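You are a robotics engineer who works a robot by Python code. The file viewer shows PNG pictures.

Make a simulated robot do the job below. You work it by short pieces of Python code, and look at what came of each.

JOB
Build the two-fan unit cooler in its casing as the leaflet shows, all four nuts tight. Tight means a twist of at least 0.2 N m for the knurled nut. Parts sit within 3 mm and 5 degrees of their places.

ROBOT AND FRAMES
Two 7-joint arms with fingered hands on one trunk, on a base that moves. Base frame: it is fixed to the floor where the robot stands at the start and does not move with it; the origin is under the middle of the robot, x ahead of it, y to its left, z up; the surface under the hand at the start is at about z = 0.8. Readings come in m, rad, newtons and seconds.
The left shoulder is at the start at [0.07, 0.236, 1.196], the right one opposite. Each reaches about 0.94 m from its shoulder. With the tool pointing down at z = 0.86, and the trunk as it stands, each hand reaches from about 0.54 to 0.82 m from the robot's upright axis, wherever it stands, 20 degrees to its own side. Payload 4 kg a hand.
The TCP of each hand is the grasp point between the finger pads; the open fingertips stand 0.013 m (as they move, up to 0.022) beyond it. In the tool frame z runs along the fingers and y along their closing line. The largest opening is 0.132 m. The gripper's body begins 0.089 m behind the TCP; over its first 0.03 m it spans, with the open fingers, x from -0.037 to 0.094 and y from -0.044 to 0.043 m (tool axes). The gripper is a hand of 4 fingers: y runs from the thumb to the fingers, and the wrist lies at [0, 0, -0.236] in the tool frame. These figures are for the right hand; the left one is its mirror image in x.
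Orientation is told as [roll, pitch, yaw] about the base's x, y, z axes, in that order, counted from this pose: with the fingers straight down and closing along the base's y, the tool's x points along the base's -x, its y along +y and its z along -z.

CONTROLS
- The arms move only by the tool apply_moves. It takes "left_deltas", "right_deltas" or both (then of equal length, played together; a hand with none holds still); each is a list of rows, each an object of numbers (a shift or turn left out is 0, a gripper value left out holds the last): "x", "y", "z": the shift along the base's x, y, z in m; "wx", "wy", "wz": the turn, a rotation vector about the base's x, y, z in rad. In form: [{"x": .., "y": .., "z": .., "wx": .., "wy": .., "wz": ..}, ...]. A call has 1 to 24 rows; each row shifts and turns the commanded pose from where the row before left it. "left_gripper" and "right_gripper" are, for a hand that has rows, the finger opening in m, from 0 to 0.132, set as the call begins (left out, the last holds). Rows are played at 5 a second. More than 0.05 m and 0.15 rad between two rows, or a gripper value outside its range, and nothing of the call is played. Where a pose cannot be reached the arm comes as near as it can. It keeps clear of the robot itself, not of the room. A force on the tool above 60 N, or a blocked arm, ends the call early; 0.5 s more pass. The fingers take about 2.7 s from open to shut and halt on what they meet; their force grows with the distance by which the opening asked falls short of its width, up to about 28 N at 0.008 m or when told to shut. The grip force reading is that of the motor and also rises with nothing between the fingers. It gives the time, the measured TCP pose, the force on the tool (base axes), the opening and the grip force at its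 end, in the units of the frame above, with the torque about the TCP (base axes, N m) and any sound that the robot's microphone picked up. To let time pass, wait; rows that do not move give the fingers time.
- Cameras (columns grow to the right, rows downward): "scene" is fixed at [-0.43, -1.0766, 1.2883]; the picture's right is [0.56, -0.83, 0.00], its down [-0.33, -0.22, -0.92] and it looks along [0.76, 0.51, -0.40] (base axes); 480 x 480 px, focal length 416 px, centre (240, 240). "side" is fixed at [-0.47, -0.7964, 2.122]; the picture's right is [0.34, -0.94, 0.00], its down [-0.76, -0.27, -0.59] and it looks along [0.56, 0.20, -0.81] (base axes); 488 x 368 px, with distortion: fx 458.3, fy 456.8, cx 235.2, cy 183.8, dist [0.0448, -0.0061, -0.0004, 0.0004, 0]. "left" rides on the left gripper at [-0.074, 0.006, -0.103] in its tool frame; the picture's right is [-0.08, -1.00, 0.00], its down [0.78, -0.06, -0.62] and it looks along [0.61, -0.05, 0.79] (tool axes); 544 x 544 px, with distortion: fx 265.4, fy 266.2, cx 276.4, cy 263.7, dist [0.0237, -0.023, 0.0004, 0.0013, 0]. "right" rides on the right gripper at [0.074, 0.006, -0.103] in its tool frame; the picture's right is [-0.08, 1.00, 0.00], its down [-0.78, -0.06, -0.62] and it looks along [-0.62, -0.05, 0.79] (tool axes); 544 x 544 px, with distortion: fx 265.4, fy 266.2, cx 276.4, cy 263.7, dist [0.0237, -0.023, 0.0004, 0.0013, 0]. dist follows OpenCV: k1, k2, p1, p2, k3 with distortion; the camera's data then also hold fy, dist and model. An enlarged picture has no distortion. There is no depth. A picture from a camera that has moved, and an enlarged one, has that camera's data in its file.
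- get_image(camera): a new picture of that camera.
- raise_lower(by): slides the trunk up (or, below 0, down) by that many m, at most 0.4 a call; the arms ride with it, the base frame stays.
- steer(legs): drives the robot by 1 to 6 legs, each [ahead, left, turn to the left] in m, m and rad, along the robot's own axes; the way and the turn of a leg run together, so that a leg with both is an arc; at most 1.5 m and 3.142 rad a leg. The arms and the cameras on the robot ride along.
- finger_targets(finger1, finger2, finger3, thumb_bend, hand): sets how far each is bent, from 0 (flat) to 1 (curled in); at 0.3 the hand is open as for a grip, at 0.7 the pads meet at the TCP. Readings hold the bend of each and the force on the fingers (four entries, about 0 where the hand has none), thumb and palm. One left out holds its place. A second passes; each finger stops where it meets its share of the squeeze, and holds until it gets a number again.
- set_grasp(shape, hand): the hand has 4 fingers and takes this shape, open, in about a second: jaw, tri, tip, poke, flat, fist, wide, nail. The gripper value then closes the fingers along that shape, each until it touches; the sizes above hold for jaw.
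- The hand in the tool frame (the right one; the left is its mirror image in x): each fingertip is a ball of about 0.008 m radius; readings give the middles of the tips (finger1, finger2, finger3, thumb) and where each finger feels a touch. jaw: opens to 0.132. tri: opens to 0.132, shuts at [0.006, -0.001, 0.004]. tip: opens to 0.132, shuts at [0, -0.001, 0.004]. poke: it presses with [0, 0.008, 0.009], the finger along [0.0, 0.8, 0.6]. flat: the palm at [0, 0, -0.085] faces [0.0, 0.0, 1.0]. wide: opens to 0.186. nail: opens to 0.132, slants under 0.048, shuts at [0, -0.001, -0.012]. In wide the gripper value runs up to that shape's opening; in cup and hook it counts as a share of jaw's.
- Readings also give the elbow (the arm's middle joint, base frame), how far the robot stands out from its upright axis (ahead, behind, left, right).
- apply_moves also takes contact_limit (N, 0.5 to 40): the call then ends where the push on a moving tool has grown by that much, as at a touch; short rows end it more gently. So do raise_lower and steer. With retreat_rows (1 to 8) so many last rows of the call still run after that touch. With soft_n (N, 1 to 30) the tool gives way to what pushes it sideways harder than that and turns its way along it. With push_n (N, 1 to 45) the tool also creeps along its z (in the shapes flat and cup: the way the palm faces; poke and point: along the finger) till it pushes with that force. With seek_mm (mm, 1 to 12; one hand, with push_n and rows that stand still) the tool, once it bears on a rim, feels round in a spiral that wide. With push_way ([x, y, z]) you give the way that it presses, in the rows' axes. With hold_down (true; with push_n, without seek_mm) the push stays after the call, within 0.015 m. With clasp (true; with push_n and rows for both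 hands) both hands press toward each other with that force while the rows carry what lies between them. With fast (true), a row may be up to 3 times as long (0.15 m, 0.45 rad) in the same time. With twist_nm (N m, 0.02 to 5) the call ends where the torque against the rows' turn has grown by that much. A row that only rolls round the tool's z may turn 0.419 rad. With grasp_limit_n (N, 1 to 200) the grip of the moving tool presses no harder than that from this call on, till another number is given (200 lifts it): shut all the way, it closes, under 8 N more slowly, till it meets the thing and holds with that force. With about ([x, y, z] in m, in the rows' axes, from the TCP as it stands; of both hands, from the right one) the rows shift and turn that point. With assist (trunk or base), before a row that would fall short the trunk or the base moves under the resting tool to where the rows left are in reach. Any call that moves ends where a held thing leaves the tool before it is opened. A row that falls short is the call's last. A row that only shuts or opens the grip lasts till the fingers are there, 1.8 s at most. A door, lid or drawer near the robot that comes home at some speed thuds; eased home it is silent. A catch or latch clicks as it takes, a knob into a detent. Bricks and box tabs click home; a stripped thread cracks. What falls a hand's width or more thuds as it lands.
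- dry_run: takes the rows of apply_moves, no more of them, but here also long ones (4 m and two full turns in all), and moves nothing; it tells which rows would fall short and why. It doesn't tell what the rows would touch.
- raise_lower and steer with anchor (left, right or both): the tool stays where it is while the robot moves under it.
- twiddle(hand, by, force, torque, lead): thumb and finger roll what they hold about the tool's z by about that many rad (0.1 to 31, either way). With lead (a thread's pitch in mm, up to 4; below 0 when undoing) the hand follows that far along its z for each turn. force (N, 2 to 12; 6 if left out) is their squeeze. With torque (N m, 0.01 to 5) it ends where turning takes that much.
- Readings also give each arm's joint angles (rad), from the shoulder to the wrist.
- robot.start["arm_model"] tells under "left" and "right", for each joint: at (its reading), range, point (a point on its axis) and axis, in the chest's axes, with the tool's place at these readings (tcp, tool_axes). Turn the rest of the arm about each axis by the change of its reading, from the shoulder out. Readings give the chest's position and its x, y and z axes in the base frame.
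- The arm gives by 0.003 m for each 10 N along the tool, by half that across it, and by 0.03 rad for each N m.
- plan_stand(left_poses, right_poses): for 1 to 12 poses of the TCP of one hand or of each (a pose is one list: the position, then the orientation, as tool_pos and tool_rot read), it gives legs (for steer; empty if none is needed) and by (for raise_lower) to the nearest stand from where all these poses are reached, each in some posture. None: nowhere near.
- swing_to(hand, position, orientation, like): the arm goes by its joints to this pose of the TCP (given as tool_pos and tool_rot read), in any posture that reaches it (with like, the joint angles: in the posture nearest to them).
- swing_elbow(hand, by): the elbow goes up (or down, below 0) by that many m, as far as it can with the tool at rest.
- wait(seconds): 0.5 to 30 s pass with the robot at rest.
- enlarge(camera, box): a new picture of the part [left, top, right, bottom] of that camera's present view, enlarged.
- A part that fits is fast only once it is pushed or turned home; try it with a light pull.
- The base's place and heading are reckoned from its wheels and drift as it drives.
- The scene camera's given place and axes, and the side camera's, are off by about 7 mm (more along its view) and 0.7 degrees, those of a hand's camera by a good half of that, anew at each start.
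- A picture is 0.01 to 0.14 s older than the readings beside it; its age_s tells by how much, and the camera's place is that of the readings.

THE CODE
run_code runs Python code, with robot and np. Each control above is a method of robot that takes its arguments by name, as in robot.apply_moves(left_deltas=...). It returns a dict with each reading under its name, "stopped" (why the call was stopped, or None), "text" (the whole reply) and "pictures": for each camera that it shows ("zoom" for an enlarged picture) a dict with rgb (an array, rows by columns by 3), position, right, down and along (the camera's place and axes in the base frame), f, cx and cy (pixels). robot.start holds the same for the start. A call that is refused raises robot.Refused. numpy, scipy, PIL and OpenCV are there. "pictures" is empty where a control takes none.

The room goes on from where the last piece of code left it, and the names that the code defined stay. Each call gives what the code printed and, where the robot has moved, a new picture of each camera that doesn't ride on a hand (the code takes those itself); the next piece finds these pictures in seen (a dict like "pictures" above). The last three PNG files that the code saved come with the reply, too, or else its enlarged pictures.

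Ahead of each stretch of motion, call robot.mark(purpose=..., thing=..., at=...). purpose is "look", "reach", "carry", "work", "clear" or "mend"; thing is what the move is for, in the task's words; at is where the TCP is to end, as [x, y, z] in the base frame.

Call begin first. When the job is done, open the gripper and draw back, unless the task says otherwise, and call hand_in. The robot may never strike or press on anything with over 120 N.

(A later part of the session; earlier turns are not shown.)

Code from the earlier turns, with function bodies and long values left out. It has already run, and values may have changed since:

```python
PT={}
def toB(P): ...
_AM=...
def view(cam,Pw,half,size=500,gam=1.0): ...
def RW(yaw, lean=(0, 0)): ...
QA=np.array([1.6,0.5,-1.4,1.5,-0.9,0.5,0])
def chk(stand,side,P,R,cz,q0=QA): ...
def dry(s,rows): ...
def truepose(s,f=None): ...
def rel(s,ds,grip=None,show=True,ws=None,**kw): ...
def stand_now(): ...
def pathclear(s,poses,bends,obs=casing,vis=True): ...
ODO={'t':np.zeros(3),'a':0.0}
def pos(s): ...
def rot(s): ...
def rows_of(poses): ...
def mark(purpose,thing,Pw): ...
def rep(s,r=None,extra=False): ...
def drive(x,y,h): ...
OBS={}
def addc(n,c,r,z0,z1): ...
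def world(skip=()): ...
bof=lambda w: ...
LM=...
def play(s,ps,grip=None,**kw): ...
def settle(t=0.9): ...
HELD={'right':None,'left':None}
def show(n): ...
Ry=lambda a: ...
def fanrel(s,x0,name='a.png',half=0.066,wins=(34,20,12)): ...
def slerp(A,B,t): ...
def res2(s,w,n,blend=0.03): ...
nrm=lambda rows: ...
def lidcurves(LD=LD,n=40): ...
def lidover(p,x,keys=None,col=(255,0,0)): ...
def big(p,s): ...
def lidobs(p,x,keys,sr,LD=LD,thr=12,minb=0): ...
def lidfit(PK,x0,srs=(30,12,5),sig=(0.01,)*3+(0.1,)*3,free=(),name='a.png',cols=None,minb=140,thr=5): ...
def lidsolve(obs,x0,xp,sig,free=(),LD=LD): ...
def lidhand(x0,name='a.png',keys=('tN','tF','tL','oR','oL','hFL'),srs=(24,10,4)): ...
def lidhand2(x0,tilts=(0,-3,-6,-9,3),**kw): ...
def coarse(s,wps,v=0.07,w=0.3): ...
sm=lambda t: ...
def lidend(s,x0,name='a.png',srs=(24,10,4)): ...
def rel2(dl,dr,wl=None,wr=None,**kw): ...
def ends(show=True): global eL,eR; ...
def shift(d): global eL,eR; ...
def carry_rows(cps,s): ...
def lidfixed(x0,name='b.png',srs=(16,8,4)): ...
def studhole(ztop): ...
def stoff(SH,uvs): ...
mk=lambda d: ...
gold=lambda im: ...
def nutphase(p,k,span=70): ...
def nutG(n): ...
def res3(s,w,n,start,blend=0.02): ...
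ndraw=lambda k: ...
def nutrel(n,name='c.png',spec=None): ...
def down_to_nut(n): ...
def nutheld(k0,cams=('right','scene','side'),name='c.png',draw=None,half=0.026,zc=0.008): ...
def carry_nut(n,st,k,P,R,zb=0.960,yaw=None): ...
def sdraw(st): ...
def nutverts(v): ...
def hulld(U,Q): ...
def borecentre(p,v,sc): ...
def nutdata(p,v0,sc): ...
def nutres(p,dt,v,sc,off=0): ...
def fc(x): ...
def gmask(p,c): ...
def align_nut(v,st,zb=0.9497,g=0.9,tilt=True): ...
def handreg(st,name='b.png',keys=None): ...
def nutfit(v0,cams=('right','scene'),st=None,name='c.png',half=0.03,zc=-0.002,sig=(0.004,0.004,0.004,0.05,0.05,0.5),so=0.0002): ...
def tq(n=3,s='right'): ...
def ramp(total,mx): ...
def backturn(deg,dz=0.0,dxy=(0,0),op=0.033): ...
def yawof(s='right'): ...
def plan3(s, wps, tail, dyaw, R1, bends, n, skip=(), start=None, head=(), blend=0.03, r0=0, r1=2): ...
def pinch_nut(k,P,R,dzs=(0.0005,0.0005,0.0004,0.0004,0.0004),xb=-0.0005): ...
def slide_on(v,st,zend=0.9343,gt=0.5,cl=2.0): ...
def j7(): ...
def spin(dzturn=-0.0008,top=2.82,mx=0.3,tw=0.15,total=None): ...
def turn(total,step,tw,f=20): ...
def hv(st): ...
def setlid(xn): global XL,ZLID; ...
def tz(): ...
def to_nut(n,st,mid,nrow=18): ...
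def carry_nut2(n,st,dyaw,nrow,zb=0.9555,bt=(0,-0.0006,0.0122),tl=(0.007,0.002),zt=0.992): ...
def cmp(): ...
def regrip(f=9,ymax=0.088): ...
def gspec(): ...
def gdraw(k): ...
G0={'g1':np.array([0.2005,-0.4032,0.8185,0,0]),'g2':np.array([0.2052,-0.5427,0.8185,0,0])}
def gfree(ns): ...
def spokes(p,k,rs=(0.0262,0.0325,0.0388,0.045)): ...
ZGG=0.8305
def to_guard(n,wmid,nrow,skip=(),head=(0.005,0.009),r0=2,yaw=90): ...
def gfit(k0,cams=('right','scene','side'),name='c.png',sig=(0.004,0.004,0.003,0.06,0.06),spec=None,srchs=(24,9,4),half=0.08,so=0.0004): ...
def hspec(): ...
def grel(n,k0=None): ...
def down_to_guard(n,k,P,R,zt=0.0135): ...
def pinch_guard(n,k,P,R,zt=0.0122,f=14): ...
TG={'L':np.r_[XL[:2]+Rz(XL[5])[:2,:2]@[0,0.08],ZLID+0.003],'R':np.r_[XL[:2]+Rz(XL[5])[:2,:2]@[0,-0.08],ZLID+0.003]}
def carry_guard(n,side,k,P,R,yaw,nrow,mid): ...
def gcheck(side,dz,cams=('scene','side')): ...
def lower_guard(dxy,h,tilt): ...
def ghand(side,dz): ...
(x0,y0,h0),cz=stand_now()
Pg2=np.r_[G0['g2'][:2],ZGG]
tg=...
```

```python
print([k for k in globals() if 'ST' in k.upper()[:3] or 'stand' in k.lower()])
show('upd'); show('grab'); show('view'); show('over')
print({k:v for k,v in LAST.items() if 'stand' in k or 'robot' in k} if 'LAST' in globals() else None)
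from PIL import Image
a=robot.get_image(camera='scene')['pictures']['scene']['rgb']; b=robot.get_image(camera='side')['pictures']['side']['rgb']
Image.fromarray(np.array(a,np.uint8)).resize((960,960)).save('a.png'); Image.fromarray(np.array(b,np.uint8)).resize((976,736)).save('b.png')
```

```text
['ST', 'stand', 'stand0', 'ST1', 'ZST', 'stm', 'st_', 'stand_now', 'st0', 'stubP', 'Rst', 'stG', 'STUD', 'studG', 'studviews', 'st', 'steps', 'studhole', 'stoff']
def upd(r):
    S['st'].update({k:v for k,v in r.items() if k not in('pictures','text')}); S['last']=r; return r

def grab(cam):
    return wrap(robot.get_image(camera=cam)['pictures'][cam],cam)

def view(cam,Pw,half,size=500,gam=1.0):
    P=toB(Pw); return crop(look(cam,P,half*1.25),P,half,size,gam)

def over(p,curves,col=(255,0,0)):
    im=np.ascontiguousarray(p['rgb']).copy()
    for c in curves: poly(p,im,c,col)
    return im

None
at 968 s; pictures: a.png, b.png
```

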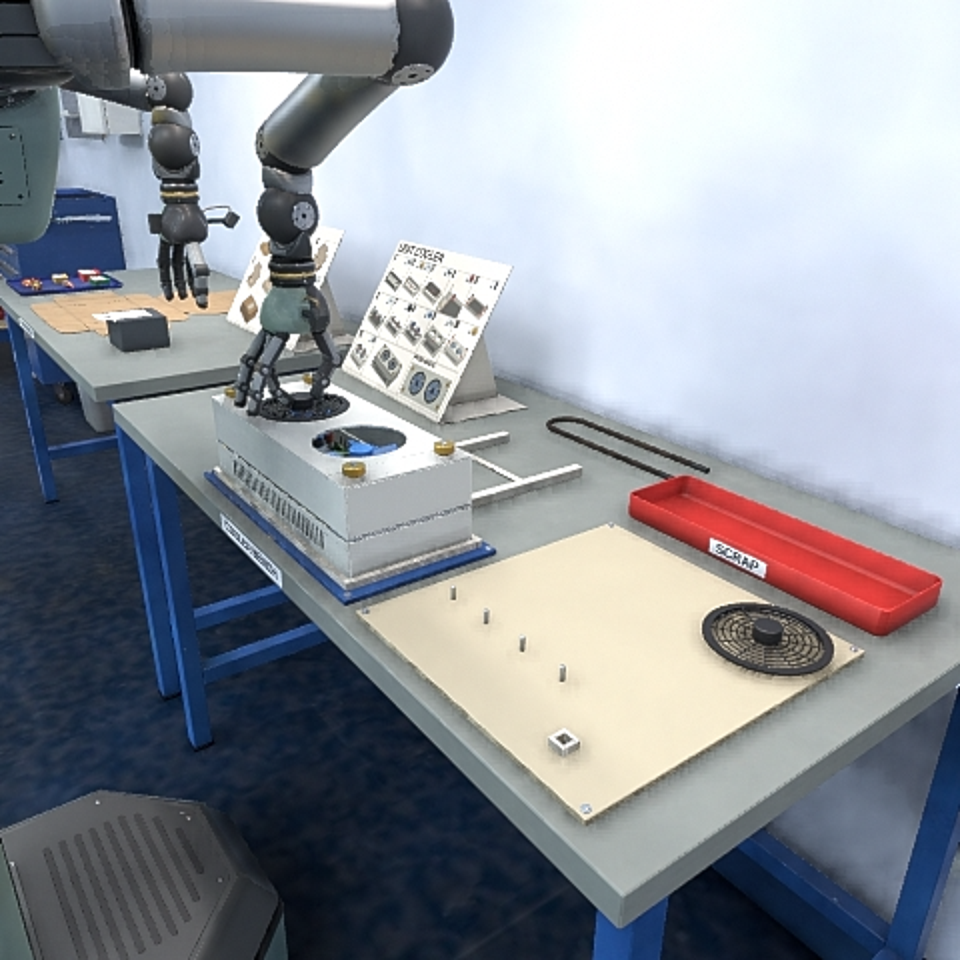

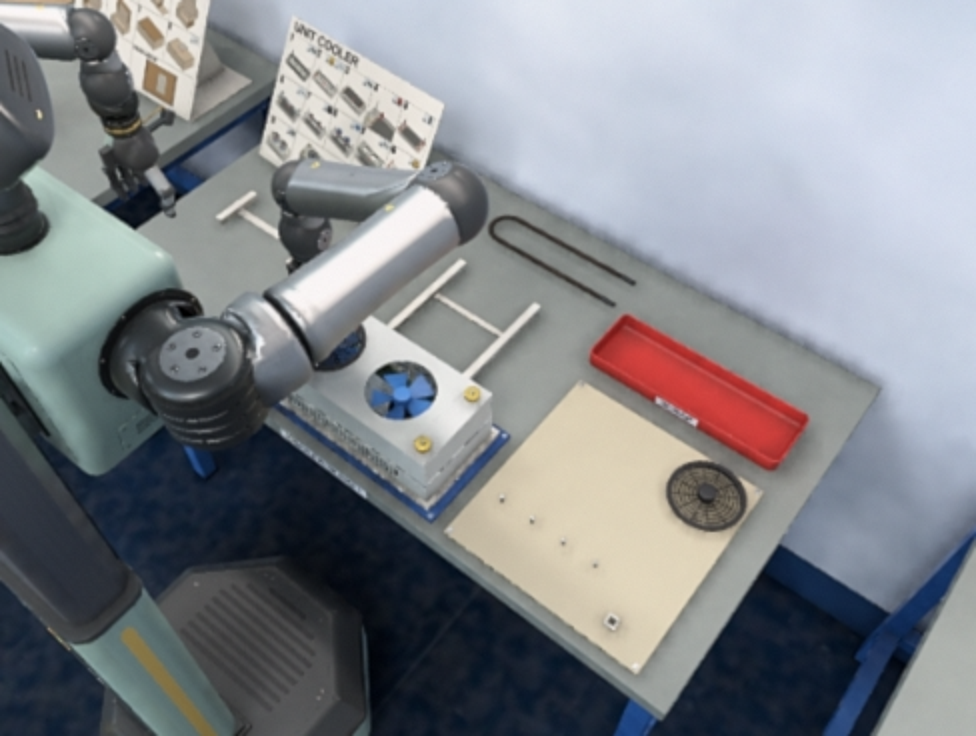

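```python
P=pos('right')
mark('clear','guard 1',P+[0,-0.02,0.055])
rel('right',[(0,0,0.0006)],grip=0.042); rep('right',extra=True)
HELD['right']=None
addc('gL',TG['L'],0.064,0.931,0.9345); addc('gLk',TG['L'],0.015,0.931,0.947)
```

```text
right t=970.0 [-0.0007  0.0806  0.9478] yaw 89.7 lean (0.2,0.2) F [ 0.  -0.4  0.1] T [ 0.03 -0.01  0.01] open 0.042 grip 0.1 | stop: -
right t=970.0 [-0.0007  0.0806  0.9478] yaw 89.7 lean (0.2,0.2) F [ 0.  -0.4  0.1] T [ 0.03 -0.01  0.01] open 0.042 grip 0.1 | stop: -
   q [1.64, 0.18, -1.98, 1.9, -1.18, -0.06, 0.14] cz 1.3638 ff [0.1, 0.1, 0.0, 0.1, 0.0, 0.0] tips(mm) [[23.4, 98.7, -8.6], [0.9, 28.4, 5.5], [-23.5, 100.8, -10.3], [0.1, -32.5, 3.1]]
at 970 s; pictures: scene, side
```

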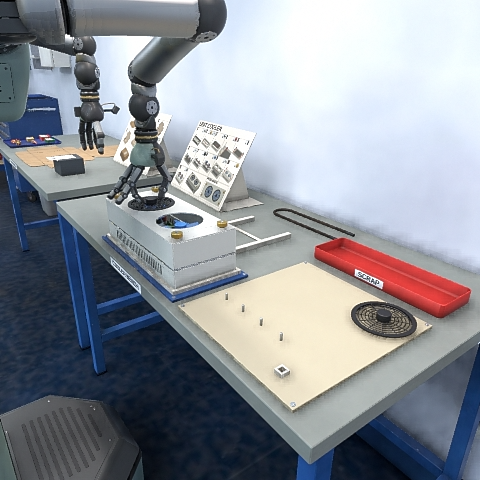

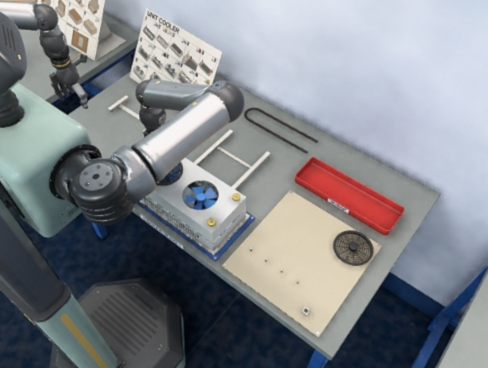

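```python
ds=[(0,0,0.005),(0,0,0.010),(0.002,-0.003,0.014),(0.006,-0.008,0.012),(0.008,-0.010,0.006),(0.004,-0.005,0.002)]
P=pos('right'); R=rot('right'); ps=[(P,R)]
for d in ds: ps.append((ps[-1][0]+d,R))
b=[0.02,bof(0.042),0.02,bof(0.042)]
print(pathclear('right',ps,b,obs=world(('board',)))[:3], dry('right',rows_of(ps)))
rel('right',ds); settle()
k=gcheck('L',0.0)
```

```text
(0.0013, 'gL', 71) every row is in reach
right t=971.7 [0.0179 0.054  0.9969] yaw 89.7 lean (0.2,0.2) F [0.3 0.1 0.9] T [0.03 0.   0.  ] open 0.0424 grip 0.0 | stop: -
base [-0.0013  0.0811  0.9345] tilt deg [0.  0.1] sd [0.23 0.34 0.29 0.03 0.03] n 116 rms 0.04
off the seat (mm) [-0.17 -0.58  0.36]
at 972 s; pictures: scene, side, c.png
```

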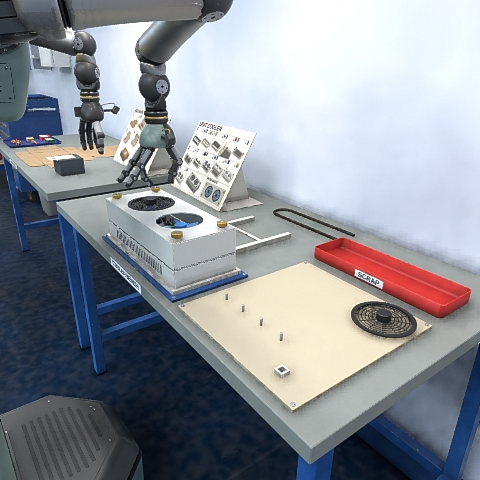

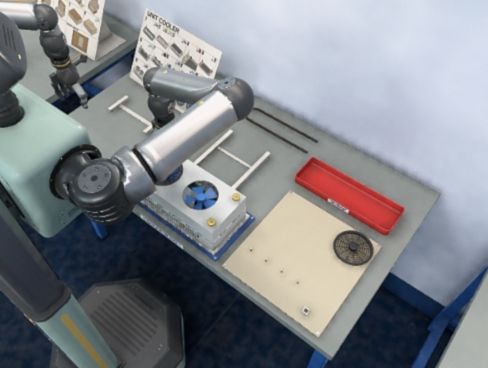

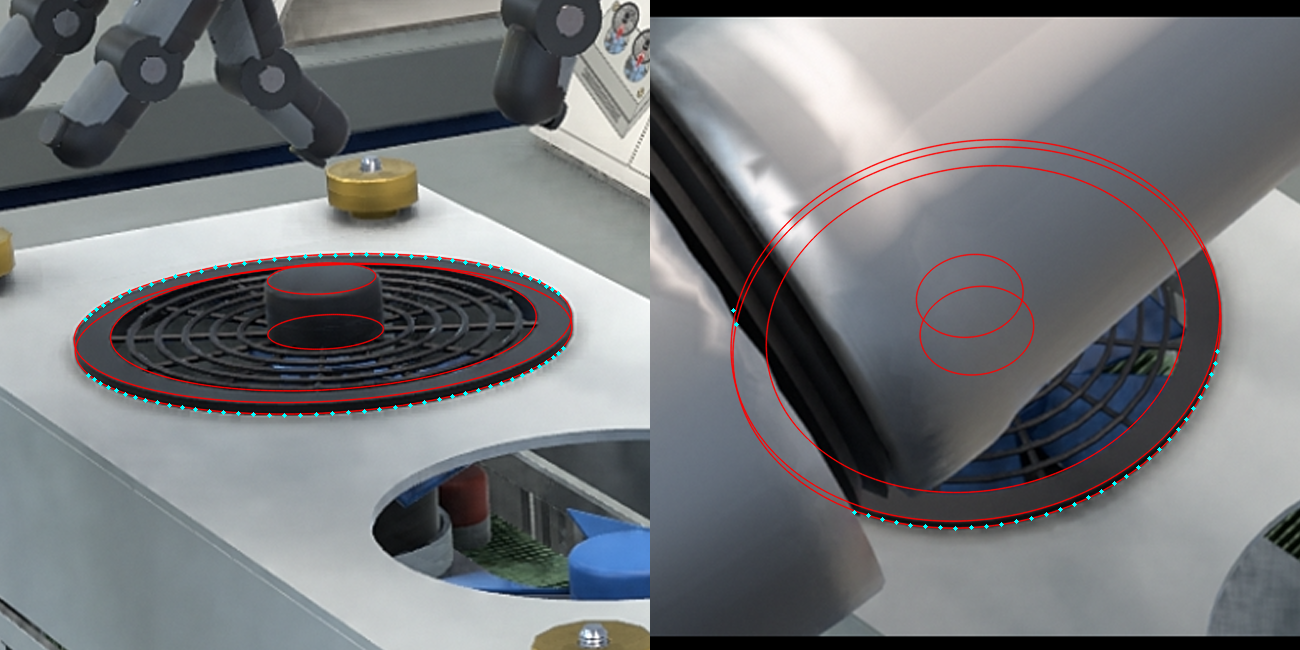

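```python
k2=gfit(G0['g2'],cams=('scene','side'),sig=(0.004,0.004,0.001,0.01,0.01),srchs=(14,7,3),so=0.0002,half=0.085); print(G0['g2'],k2)
(x0,y0,h0),cz=stand_now()
dy=-0.19
for s,bb in (('right',[0.02,bof(0.042),0.02,bof(0.042)]),('left',[bof(0.078)]*4)):
    P=pos(s); R=rot(s); print(s,pathclear(s,[(P+[0,dy*t,0],R) for t in np.linspace(0,1,12)],bb,obs=world())[:3])
```

```text
base [ 0.2055 -0.5424  0.8185] tilt deg [-0.1 -0.1] sd [0.34 0.31 0.33 0.04 0.04] n 159 rms 0.04
[ 0.2071 -0.5417  0.8174  0.      0.    ] [ 0.2055 -0.5424  0.8185 -0.0011 -0.001 ]
right (0.0416, 'gLk', 35)
left (0.0849, 'lid', 71)
at 972 s; pictures: c.png
```

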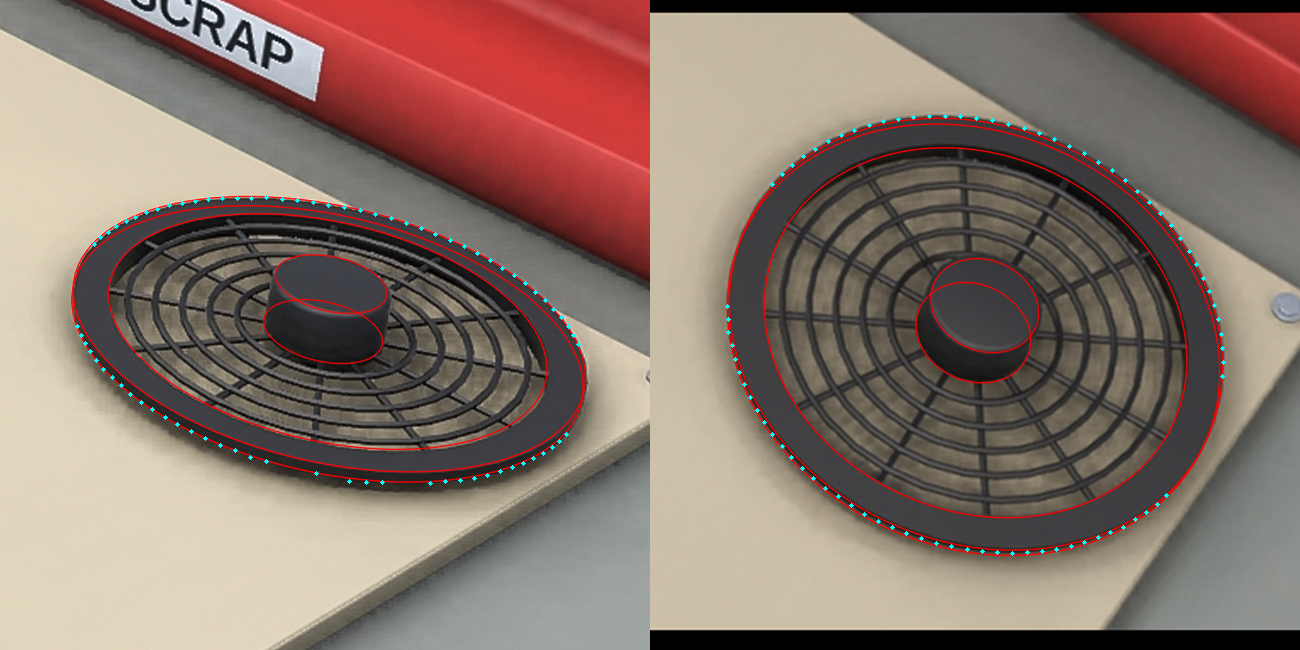

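```python
mark('reach','guard 2',np.r_[G0['g2'][:2],ZGG])
r=drive(x0,y0+dy,h0); settle(); rep('right',extra=True); rep('left')
oh=handreg(TG['R']-[0,0,0.003],keys=['tN','tF','tR','oR'],name='b.png')
```

```text
leg -0.0024283135632264916 -0.18998448171689875 0.0
None [-0.1083, -0.2949, -0.325] ((np.float64(-0.4045366086234946), np.float64(-0.09909226400712644), np.float64(0.7141754945908879)), np.float64(1.3627999999999998))
right t=973.5 [ 0.0179 -0.1327  0.997 ] yaw 89.8 lean (0.3,0.5) F [-0.1  0.8 -0.2] T [-0.02 -0.02  0.01] open 0.0424 grip 0.1 | stop: -
   q [1.73, 0.28, -1.93, 1.95, -1.23, 0.03, 0.1] cz 1.3628 ff [0.0, 0.1, 0.0, 0.0, 0.0, 0.0] tips(mm) [[22.6, 98.0, -7.3], [0.9, 28.4, 5.5], [-22.9, 100.8, -11.5], [0.1, -32.5, 3.1]]
left t=973.5 [-0.0086  0.2953  1.0188] yaw 0.1 lean (0.3,0.2) F [ 0.6  1.  -0.1] T [-0.06 -0.   -0.02] open 0.0783 grip 0.0 | stop: -
hand offset [-0.44 -5.84  0.8 ] [-0.12 -0.07  0.22] sd [0.08 0.07 0.07] [0.04 0.11 0.02] n 141 inl 131 med 0.11 {}
at 973 s; pictures: scene, side, b.png
```

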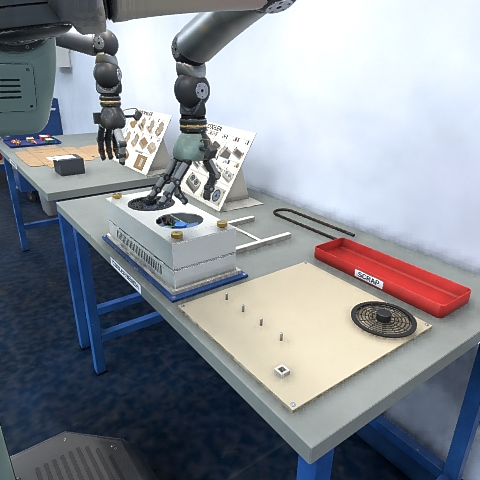

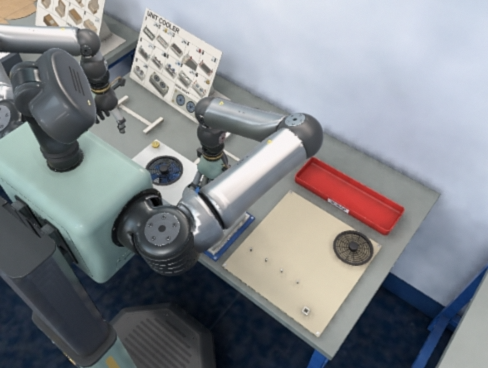

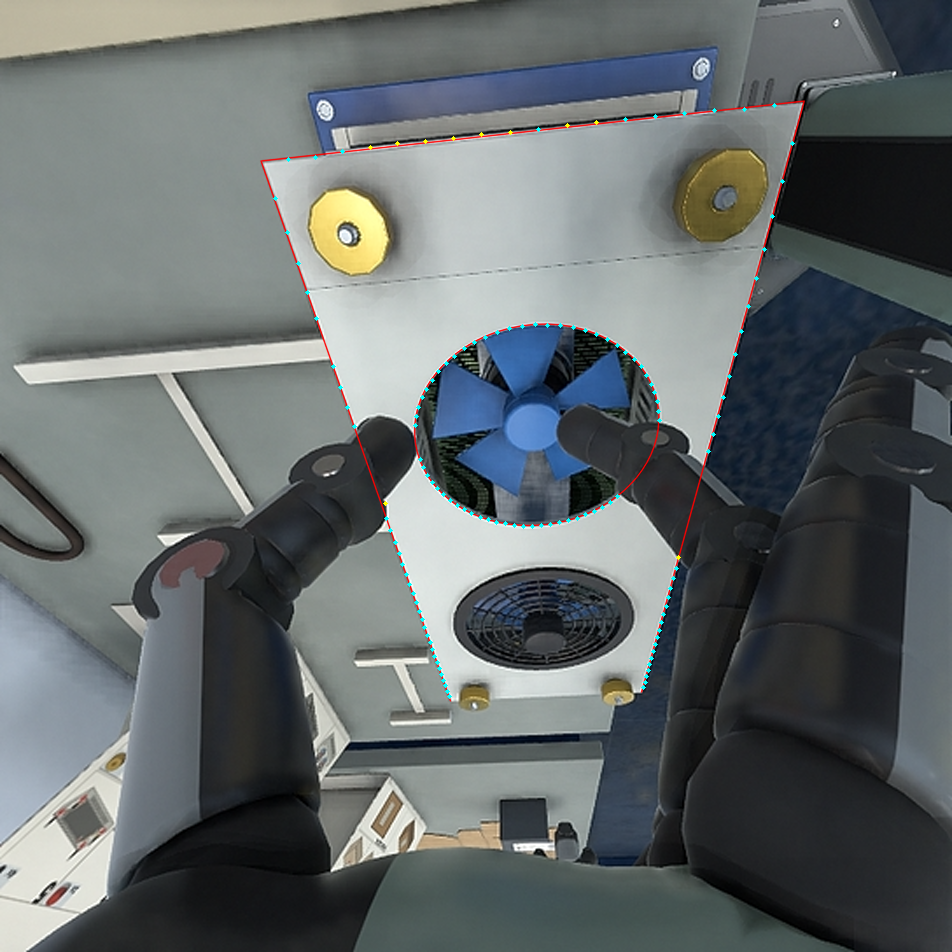

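```python
Pb=pos('right')
dW=np.array([0.0001,0.0042,0]); ODO['t']=ODO['t']+(toB(dW)-toB(np.zeros(3)))
print(Pb,pos('right'))
oh=handreg(TG['R']-[0,0,0.003],keys=['tN','tF','tR','oR'],name='b.png')
G0['g2']=np.r_[0.2064,-0.5420,0.8174,0,0]
ps,c_,ok,Pg=to_guard('g2',[np.array([0.11,-0.33,0.995])],15,head=(),r0=1,yaw=90)
print(ok,c_,Pg); print(np.round([p for p,_ in ps],3))
```

```text
[ 0.0179 -0.1327  0.997 ] [ 0.018  -0.1285  0.997 ]
hand offset [-0.34 -1.66  0.83] [-0.12 -0.08  0.22] sd [0.08 0.07 0.07] [0.04 0.11 0.02] n 141 inl 132 med 0.12 {}
18 rows; step 0.0367 turn 0.001; clearance (0.0136, 'g2k') [ 0.205 -0.542  0.852] every row is in reach
(0.0136, 'g2k') (0.1305, 'peg4')
True 0.0136 [ 0.2054 -0.5424  0.8305]
[[ 0.018 -0.128  0.997]
 [ 0.025 -0.143  0.997]
 [ 0.037 -0.17   0.997]
 [ 0.052 -0.204  0.996]
 [ 0.067 -0.237  0.996]
 [ 0.083 -0.27   0.996]
 [ 0.098 -0.304  0.995]
 [ 0.113 -0.337  0.991]
 [ 0.127 -0.368  0.979]
 [ 0.141 -0.4    0.966]
 [ 0.155 -0.431  0.954]
 [ 0.169 -0.462  0.941]
 [ 0.183 -0.493  0.926]
 [ 0.194 -0.518  0.902]
 [ 0.201 -0.534  0.88 ]
 [ 0.205 -0.542  0.868]
 [ 0.205 -0.542  0.86 ]
 [ 0.205 -0.542  0.854]
 [ 0.205 -0.542  0.852]]
at 973 s; pictures: scene, side, b.png
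```

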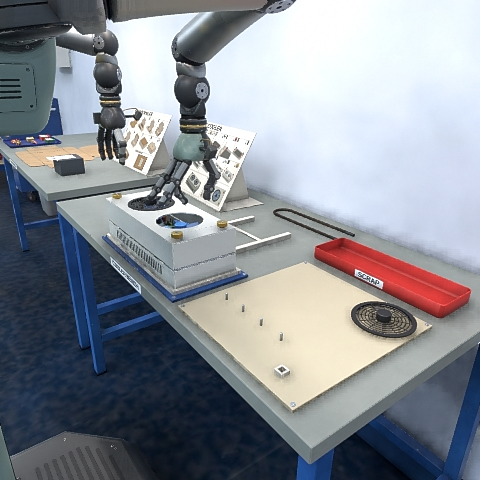

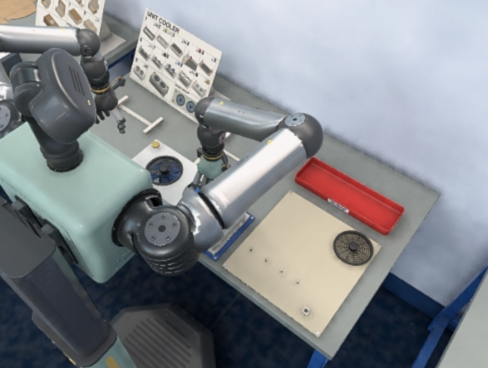

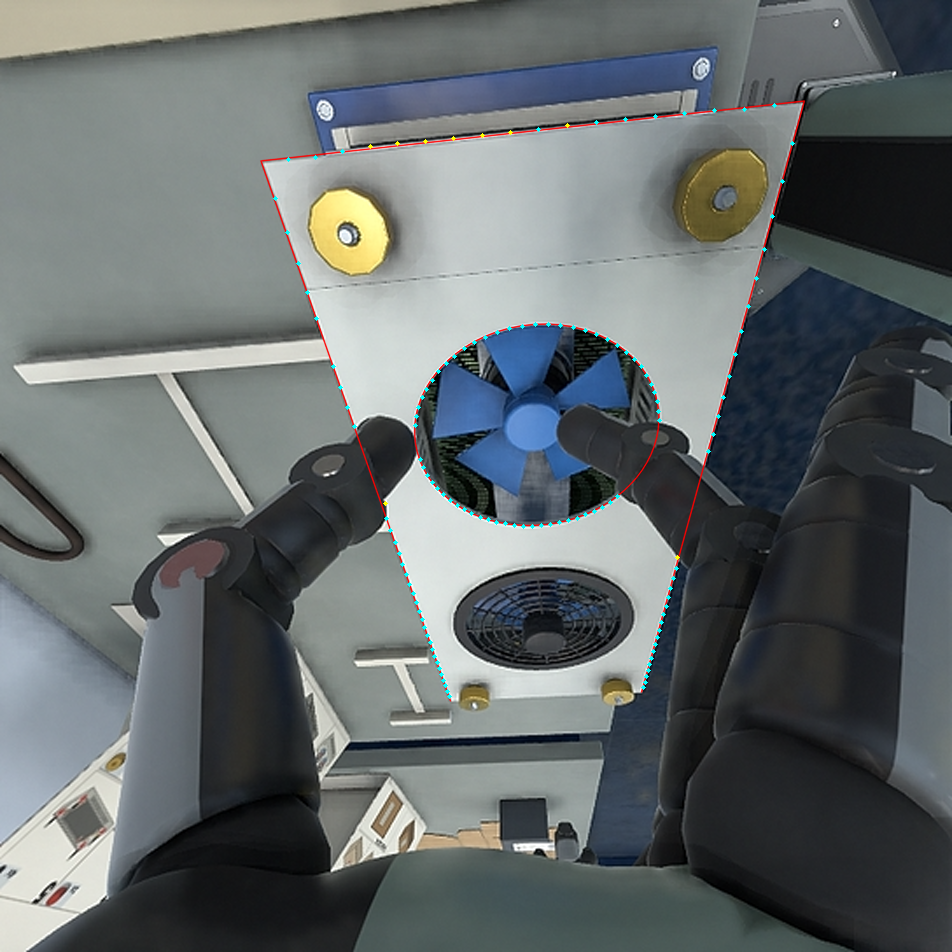

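```python
mark('reach','guard 2',Pg)
play('right',ps); settle(); rep('right',extra=True)
k,P,R=grel('g2')
```

```text
right t=977.9 [ 0.2057 -0.5444  0.8509] yaw 90.2 lean (0.1,-0.5) F [-0.4 -0.1 -0.1] T [-0.04 -0.    0.01] open 0.0424 grip 0.1 | stop: -
right t=977.9 [ 0.2057 -0.5444  0.8509] yaw 90.2 lean (0.1,-0.5) F [-0.4 -0.1 -0.1] T [-0.04 -0.    0.01] open 0.0424 grip 0.1 | stop: -
   q [1.43, 0.67, -2.15, 0.87, -0.96, 0.33, -1.22] cz 1.3648 ff [0.1, 0.1, 0.0, 0.0, 0.1, 0.0] tips(mm) [[23.3, 100.9, -10.7], [-0.5, 28.5, 5.0], [-22.9, 100.8, -11.5], [0.1, -32.5, 3.1]]
base [ 0.2061 -0.5396  0.8171] tilt deg [-0.1 -0. ] sd [0.04 0.03 0.06 0.09 0.08] n 108 rms 0.01
in tool [-2.83 -1.21 33.69] [ 0.2049 -0.5426  0.8508]
at 978 s; pictures: scene, side, c.png
```

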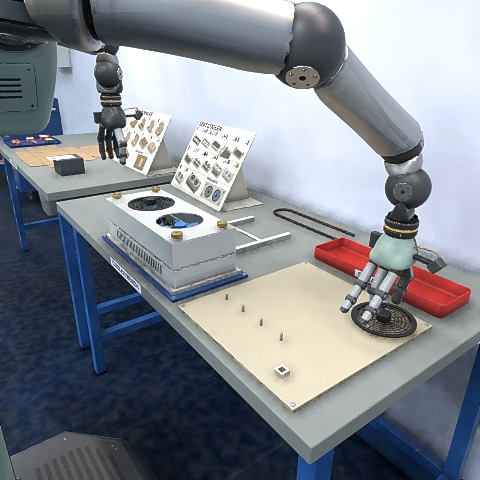

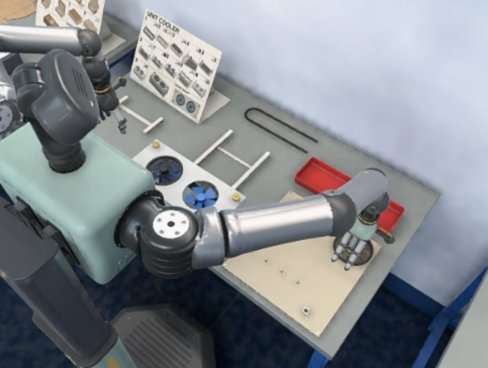

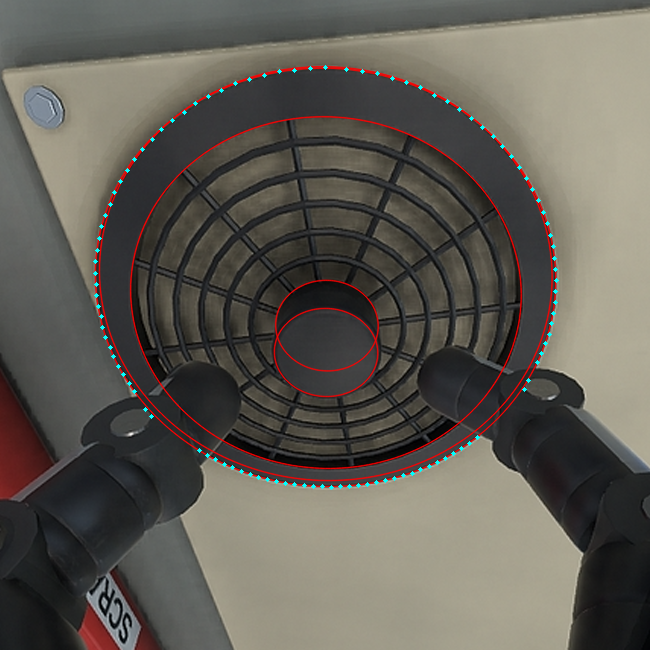

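```python
k,P,R=down_to_guard('g2',k,P,R)
```

```text
[ 0.0002  0.0027 -0.0202]
right t=979.9 [ 0.206  -0.5417  0.8319] yaw 90.0 lean (-0.2,-0.0) F [ 0.1  0.8 -0.2] T [ 0.01 -0.01  0.02] open 0.0424 grip 0.1 | stop: -
right t=979.9 [ 0.206  -0.5417  0.8319] yaw 90.0 lean (-0.2,-0.0) F [ 0.1  0.8 -0.2] T [ 0.01 -0.01  0.02] open 0.0424 grip 0.1 | stop: -
   q [1.38, 0.64, -2.15, 0.82, -0.92, 0.33, -1.22] cz 1.3648 ff [0.0, 0.0, 0.1, 0.0, 0.1, 0.0] tips(mm) [[23.3, 100.9, -10.7], [-0.5, 28.5, 5.0], [-22.9, 100.8, -11.5], [0.1, -32.5, 3.1]]
base [ 0.2063 -0.5416  0.8176] tilt deg [-0.  0.] sd [0.05 0.03 0.06 0.08 0.07] n 101 rms 0.01
in tool [-0.84 -0.43 14.17] [ 0.2059 -0.5424  0.8318]
at 980 s; pictures: scene, side, c.png
```

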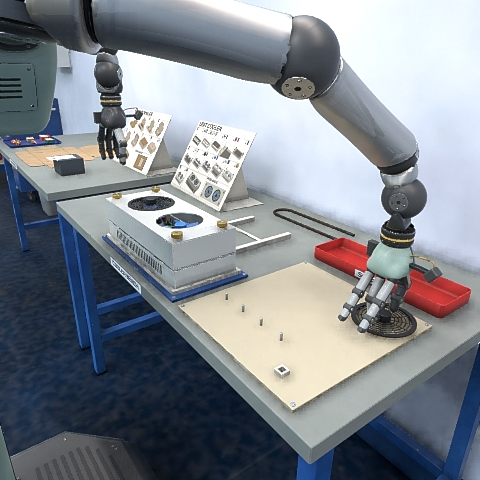

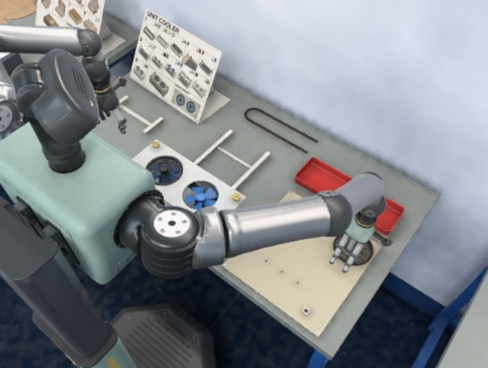

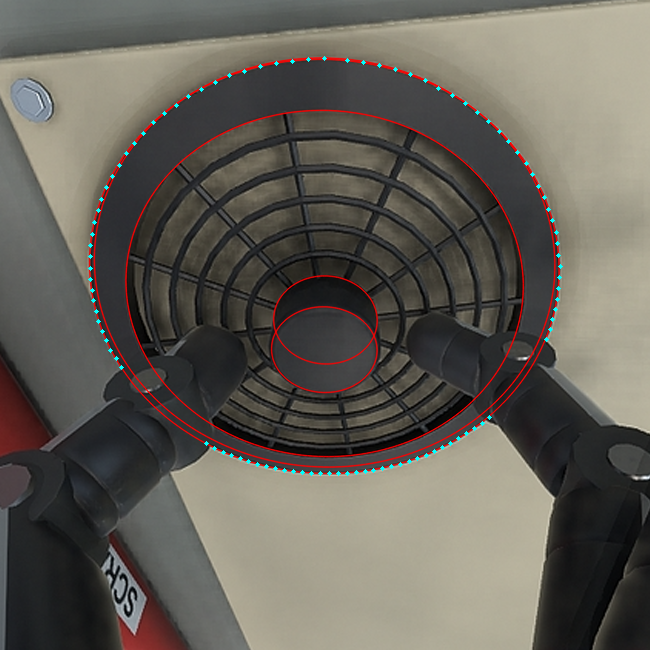

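```python
k,P,R=pinch_guard('g2',k,P,R)
```

```text
[-0.0005  0.0005  0.    ] 0.0019732947687164312
right t=981.3 [ 0.2056 -0.5396  0.8298] yaw 90.0 lean (-0.2,-0.0) F [ 0.7 -0.5 -0.5] T [ 0.05  0.02 -0.07] open 0.0377 grip 0.1 | stop: -
right t=981.3 [ 0.2056 -0.5396  0.8298] yaw 90.0 lean (-0.2,-0.0) F [ 0.7 -0.5 -0.5] T [ 0.05  0.02 -0.07] open 0.0377 grip 0.1 | stop: -
   q [1.38, 0.64, -2.15, 0.82, -0.92, 0.32, -1.22] cz 1.3648 ff [0.1, 0.1, 0.1, 0.1, 0.0, 0.1] tips(mm) [[22.6, 99.9, -9.0], [0.2, 25.5, 5.0], [-22.8, 100.0, -9.7], [-0.3, -29.2, 4.2]]
right t=982.4 [ 0.2056 -0.5396  0.8298] yaw 90.0 lean (-0.2,-0.0) F [-0.1 -0.3  0.5] T [ 0.01  0.01 -0.03] open 0.0244 grip 13.7 | stop: -
right t=983.0 [ 0.2056 -0.5395  0.8297] yaw 90.1 lean (-0.2,-0.0) F [0.6 0.3 0.5] T [-0.02  0.02 -0.01] open 0.0245 grip 14.2 | stop: -
   q [1.38, 0.64, -2.15, 0.82, -0.92, 0.32, -1.22] cz 1.3648 ff [0.1, 13.1, 0.1, 0.0, 13.5, 0.0] tips(mm) [[22.7, 87.6, 0.0], [-0.1, 20.2, 4.6], [-22.7, 86.9, -0.5], [-0.2, -21.7, 2.4]]
   meanF [-0.1 -0.7 -0.3]   touch [None, [0.0, 14.8, 4.5], None, [1.0, -14.5, 4.2]]
base [ 0.2048 -0.5407  0.8188] tilt deg [-0.6 -0. ] sd [0.05 0.03 0.06 0.08 0.07] n 103 rms 0.01
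in tool [ 1.02  0.47 11.42] [ 0.2052 -0.5397  0.8302]
at 983 s; pictures: scene, side, c.png
```

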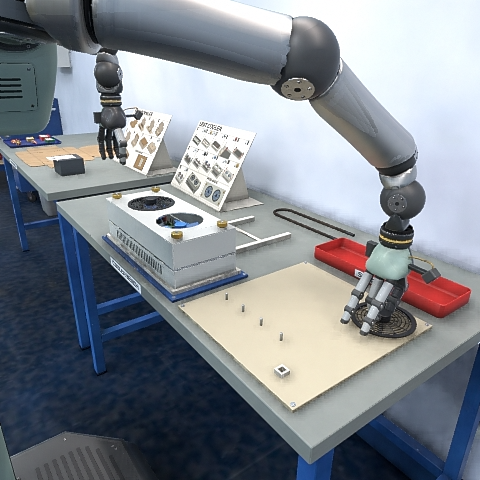

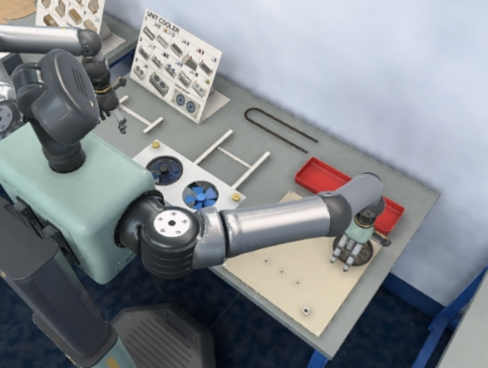

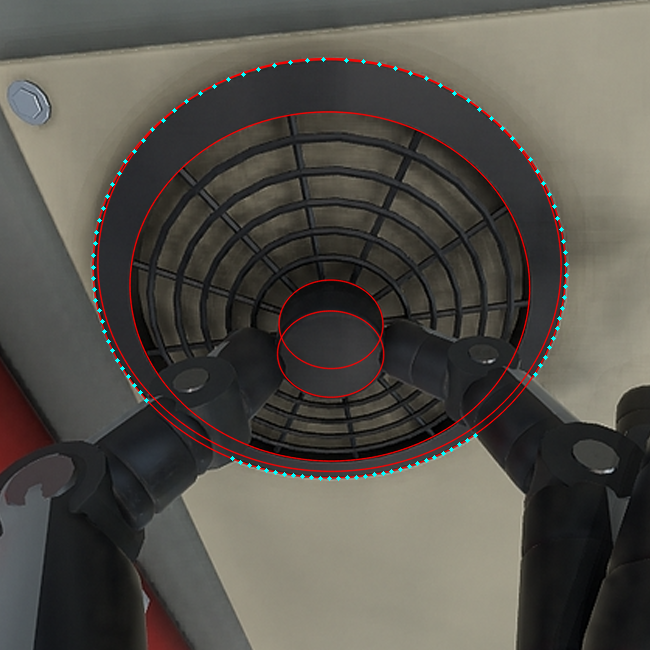

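```python
mark('carry','guard 2',TG['R']+[0,0,0.0125])
rel('right',[(0,0,0.002),(0,0,0.005),(0,0,0.008)]); settle(); rep('right',extra=True)
k=gfit(k+[0,0,0.015,0,0],cams=('right',),spec=hspec(),sig=(0.004,0.004,0.004,0.05,0.05),so=1e-5,srchs=(11,6,3)); P,R=truepose('right'); print('in tool',np.round(R.T@(k[:3]-P)*1000,2),P)
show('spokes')
```

```text
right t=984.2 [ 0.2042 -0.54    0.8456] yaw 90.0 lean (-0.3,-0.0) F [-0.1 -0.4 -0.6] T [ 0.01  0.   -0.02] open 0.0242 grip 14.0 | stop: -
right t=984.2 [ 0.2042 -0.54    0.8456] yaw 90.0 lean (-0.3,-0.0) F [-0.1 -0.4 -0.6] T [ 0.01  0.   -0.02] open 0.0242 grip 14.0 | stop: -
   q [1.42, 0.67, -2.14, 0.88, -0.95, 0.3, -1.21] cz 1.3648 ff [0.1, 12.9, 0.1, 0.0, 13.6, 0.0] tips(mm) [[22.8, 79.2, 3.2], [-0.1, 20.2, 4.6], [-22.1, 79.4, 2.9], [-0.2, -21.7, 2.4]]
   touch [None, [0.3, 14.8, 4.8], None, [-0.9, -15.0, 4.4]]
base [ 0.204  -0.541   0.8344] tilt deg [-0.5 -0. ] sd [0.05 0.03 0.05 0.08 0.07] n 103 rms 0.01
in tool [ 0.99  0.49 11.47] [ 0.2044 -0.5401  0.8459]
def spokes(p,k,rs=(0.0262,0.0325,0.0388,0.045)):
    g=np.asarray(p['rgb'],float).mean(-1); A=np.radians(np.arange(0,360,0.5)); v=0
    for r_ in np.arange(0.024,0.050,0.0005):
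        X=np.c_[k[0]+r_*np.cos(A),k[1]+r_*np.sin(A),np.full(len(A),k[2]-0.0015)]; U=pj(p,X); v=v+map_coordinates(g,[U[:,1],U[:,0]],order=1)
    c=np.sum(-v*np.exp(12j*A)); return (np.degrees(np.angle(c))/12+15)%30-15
at 984 s; pictures: scene, side, c.png
```

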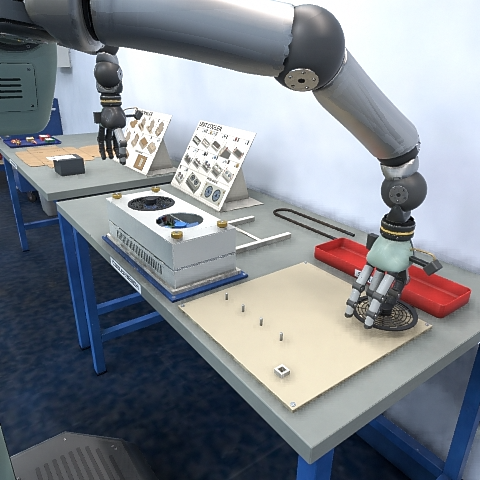

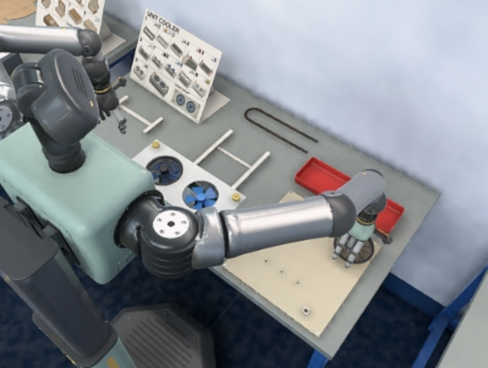

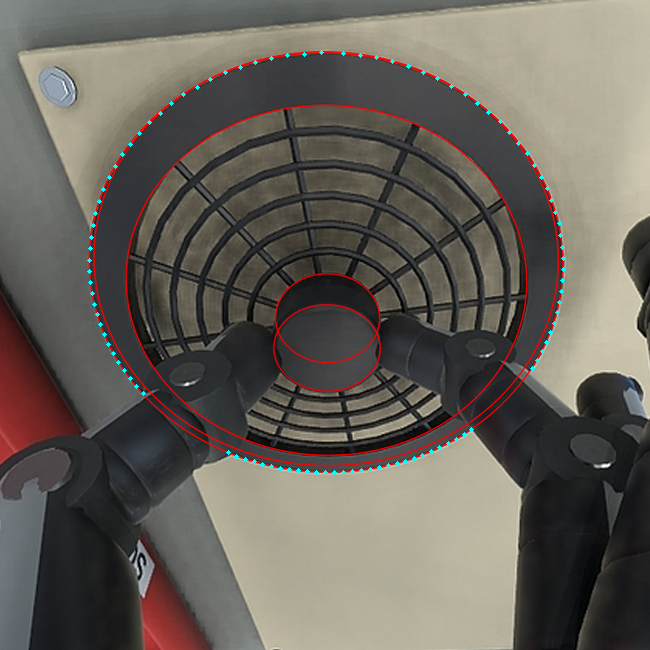

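```python
try:
    print('spokes',spokes(view('right',k[:3],0.075,650),k))
except Exception as e: print(e)
ps,c_,ok,bt=carry_guard('g2','R',k,P,R,86.6,16,(0.12,-0.33,0.998))
print(ok,c_,bt); print(np.round([p for p,_ in ps],3))
```

```text
spokes 4.391201707180187
20 rows; step 0.0394 turn 0.004; clearance (0.0055, 'lid') [-0.    -0.079  0.957] every row is in reach
(0.0215, 'lid') [-0.    -0.079  0.973]
True 0.0215 [0.001  0.0005 0.0121]
[[ 0.204 -0.54   0.846]
 [ 0.204 -0.54   0.854]
 [ 0.203 -0.537  0.871]
 [ 0.198 -0.524  0.899]
 [ 0.185 -0.493  0.918]
 [ 0.172 -0.46   0.935]
 [ 0.158 -0.426  0.951]
 [ 0.145 -0.393  0.967]
 [ 0.132 -0.36   0.984]
 [ 0.118 -0.325  0.996]
 [ 0.101 -0.29   0.998]
 [ 0.084 -0.254  0.998]
 [ 0.067 -0.219  0.998]
 [ 0.049 -0.183  0.998]
 [ 0.032 -0.148  0.998]
 [ 0.015 -0.113  0.997]
 [ 0.004 -0.088  0.986]
 [-0.    -0.079  0.973]
 [-0.    -0.079  0.964]
 [-0.    -0.079  0.959]
 [-0.    -0.079  0.957]]
at 984 s; pictures: scene, side, 2206_zoom.png
```

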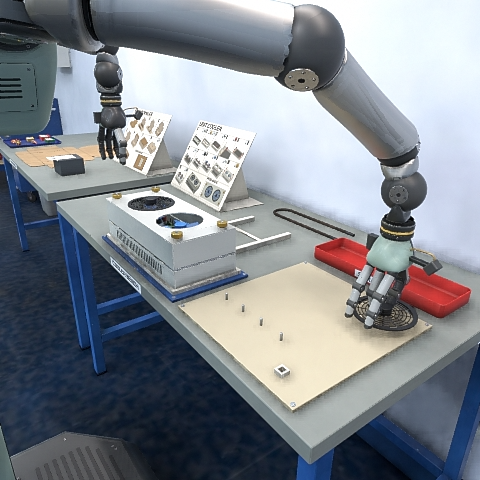

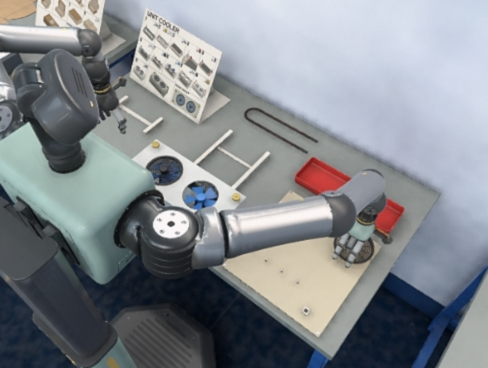

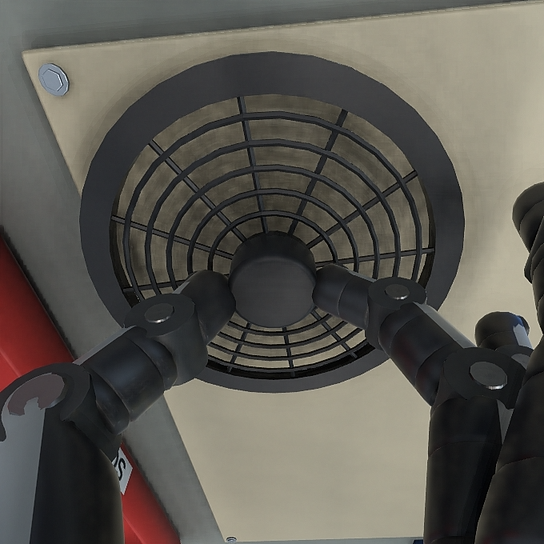

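```python
ps,c_,ok,bt=carry_guard('g2','R',k,P,R,86.0,16,(0.12,-0.33,0.998))
assert ok and c_>0.015
play('right',ps); settle(); rep('right',extra=True)
kf=gcheck('R',0.0105); kh=ghand('R',0.0105)
```

```text
20 rows; step 0.0394 turn 0.004; clearance (0.0055, 'lid') [-0.    -0.079  0.957] every row is in reach
(0.0215, 'lid') [-0.    -0.079  0.973]
right t=989.0 [ 0.0005 -0.0792  0.956 ] yaw 86.0 lean (0.4,0.1) F [ 0.2 -1.3  0.1] T [ 0.02 -0.05 -0.01] open 0.0241 grip 14.1 | stop: -
right t=989.0 [ 0.0005 -0.0792  0.956 ] yaw 86.0 lean (0.4,0.1) F [ 0.2 -1.3  0.1] T [ 0.02 -0.05 -0.01] open 0.0241 grip 14.1 | stop: -
   q [1.63, 0.13, -1.94, 1.85, -1.21, -0.04, 0.22] cz 1.3626 ff [0.1, 12.9, 0.1, 0.0, 13.1, 0.1] tips(mm) [[22.8, 79.2, 3.2], [-0.1, 20.2, 4.6], [-22.1, 79.4, 2.9], [-0.2, -21.7, 2.4]]
   touch [None, [-0.3, 14.4, 5.1], None, [0.5, -14.4, 3.0]]
base [-0.0001 -0.0808  0.9441] tilt deg [-0.5 -0.3] sd [0.34 0.37 0.31 0.05 0.04] n 68 rms 0.13
off the seat (mm) [ 0.31 -2.5   9.93]
hand offset [0.73 0.06 1.03] [0.03 0.05 0.29] sd [0.16 1.32 0.18] [0.09 0.12 0.07] n 63 inl 63 med 0.06 {}
base [ 0.0007 -0.0793  0.9457] tilt deg [-0.1  0.1] sd [0.05 0.03 0.05 0.08 0.07] n 103 rms 0.01
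hand cam: off the seat [ 0.37 -1.04 10.52] in tool [ 0.79  0.43 11.53]
at 989 s; pictures: scene, side, c.png, b.png, a.png
```

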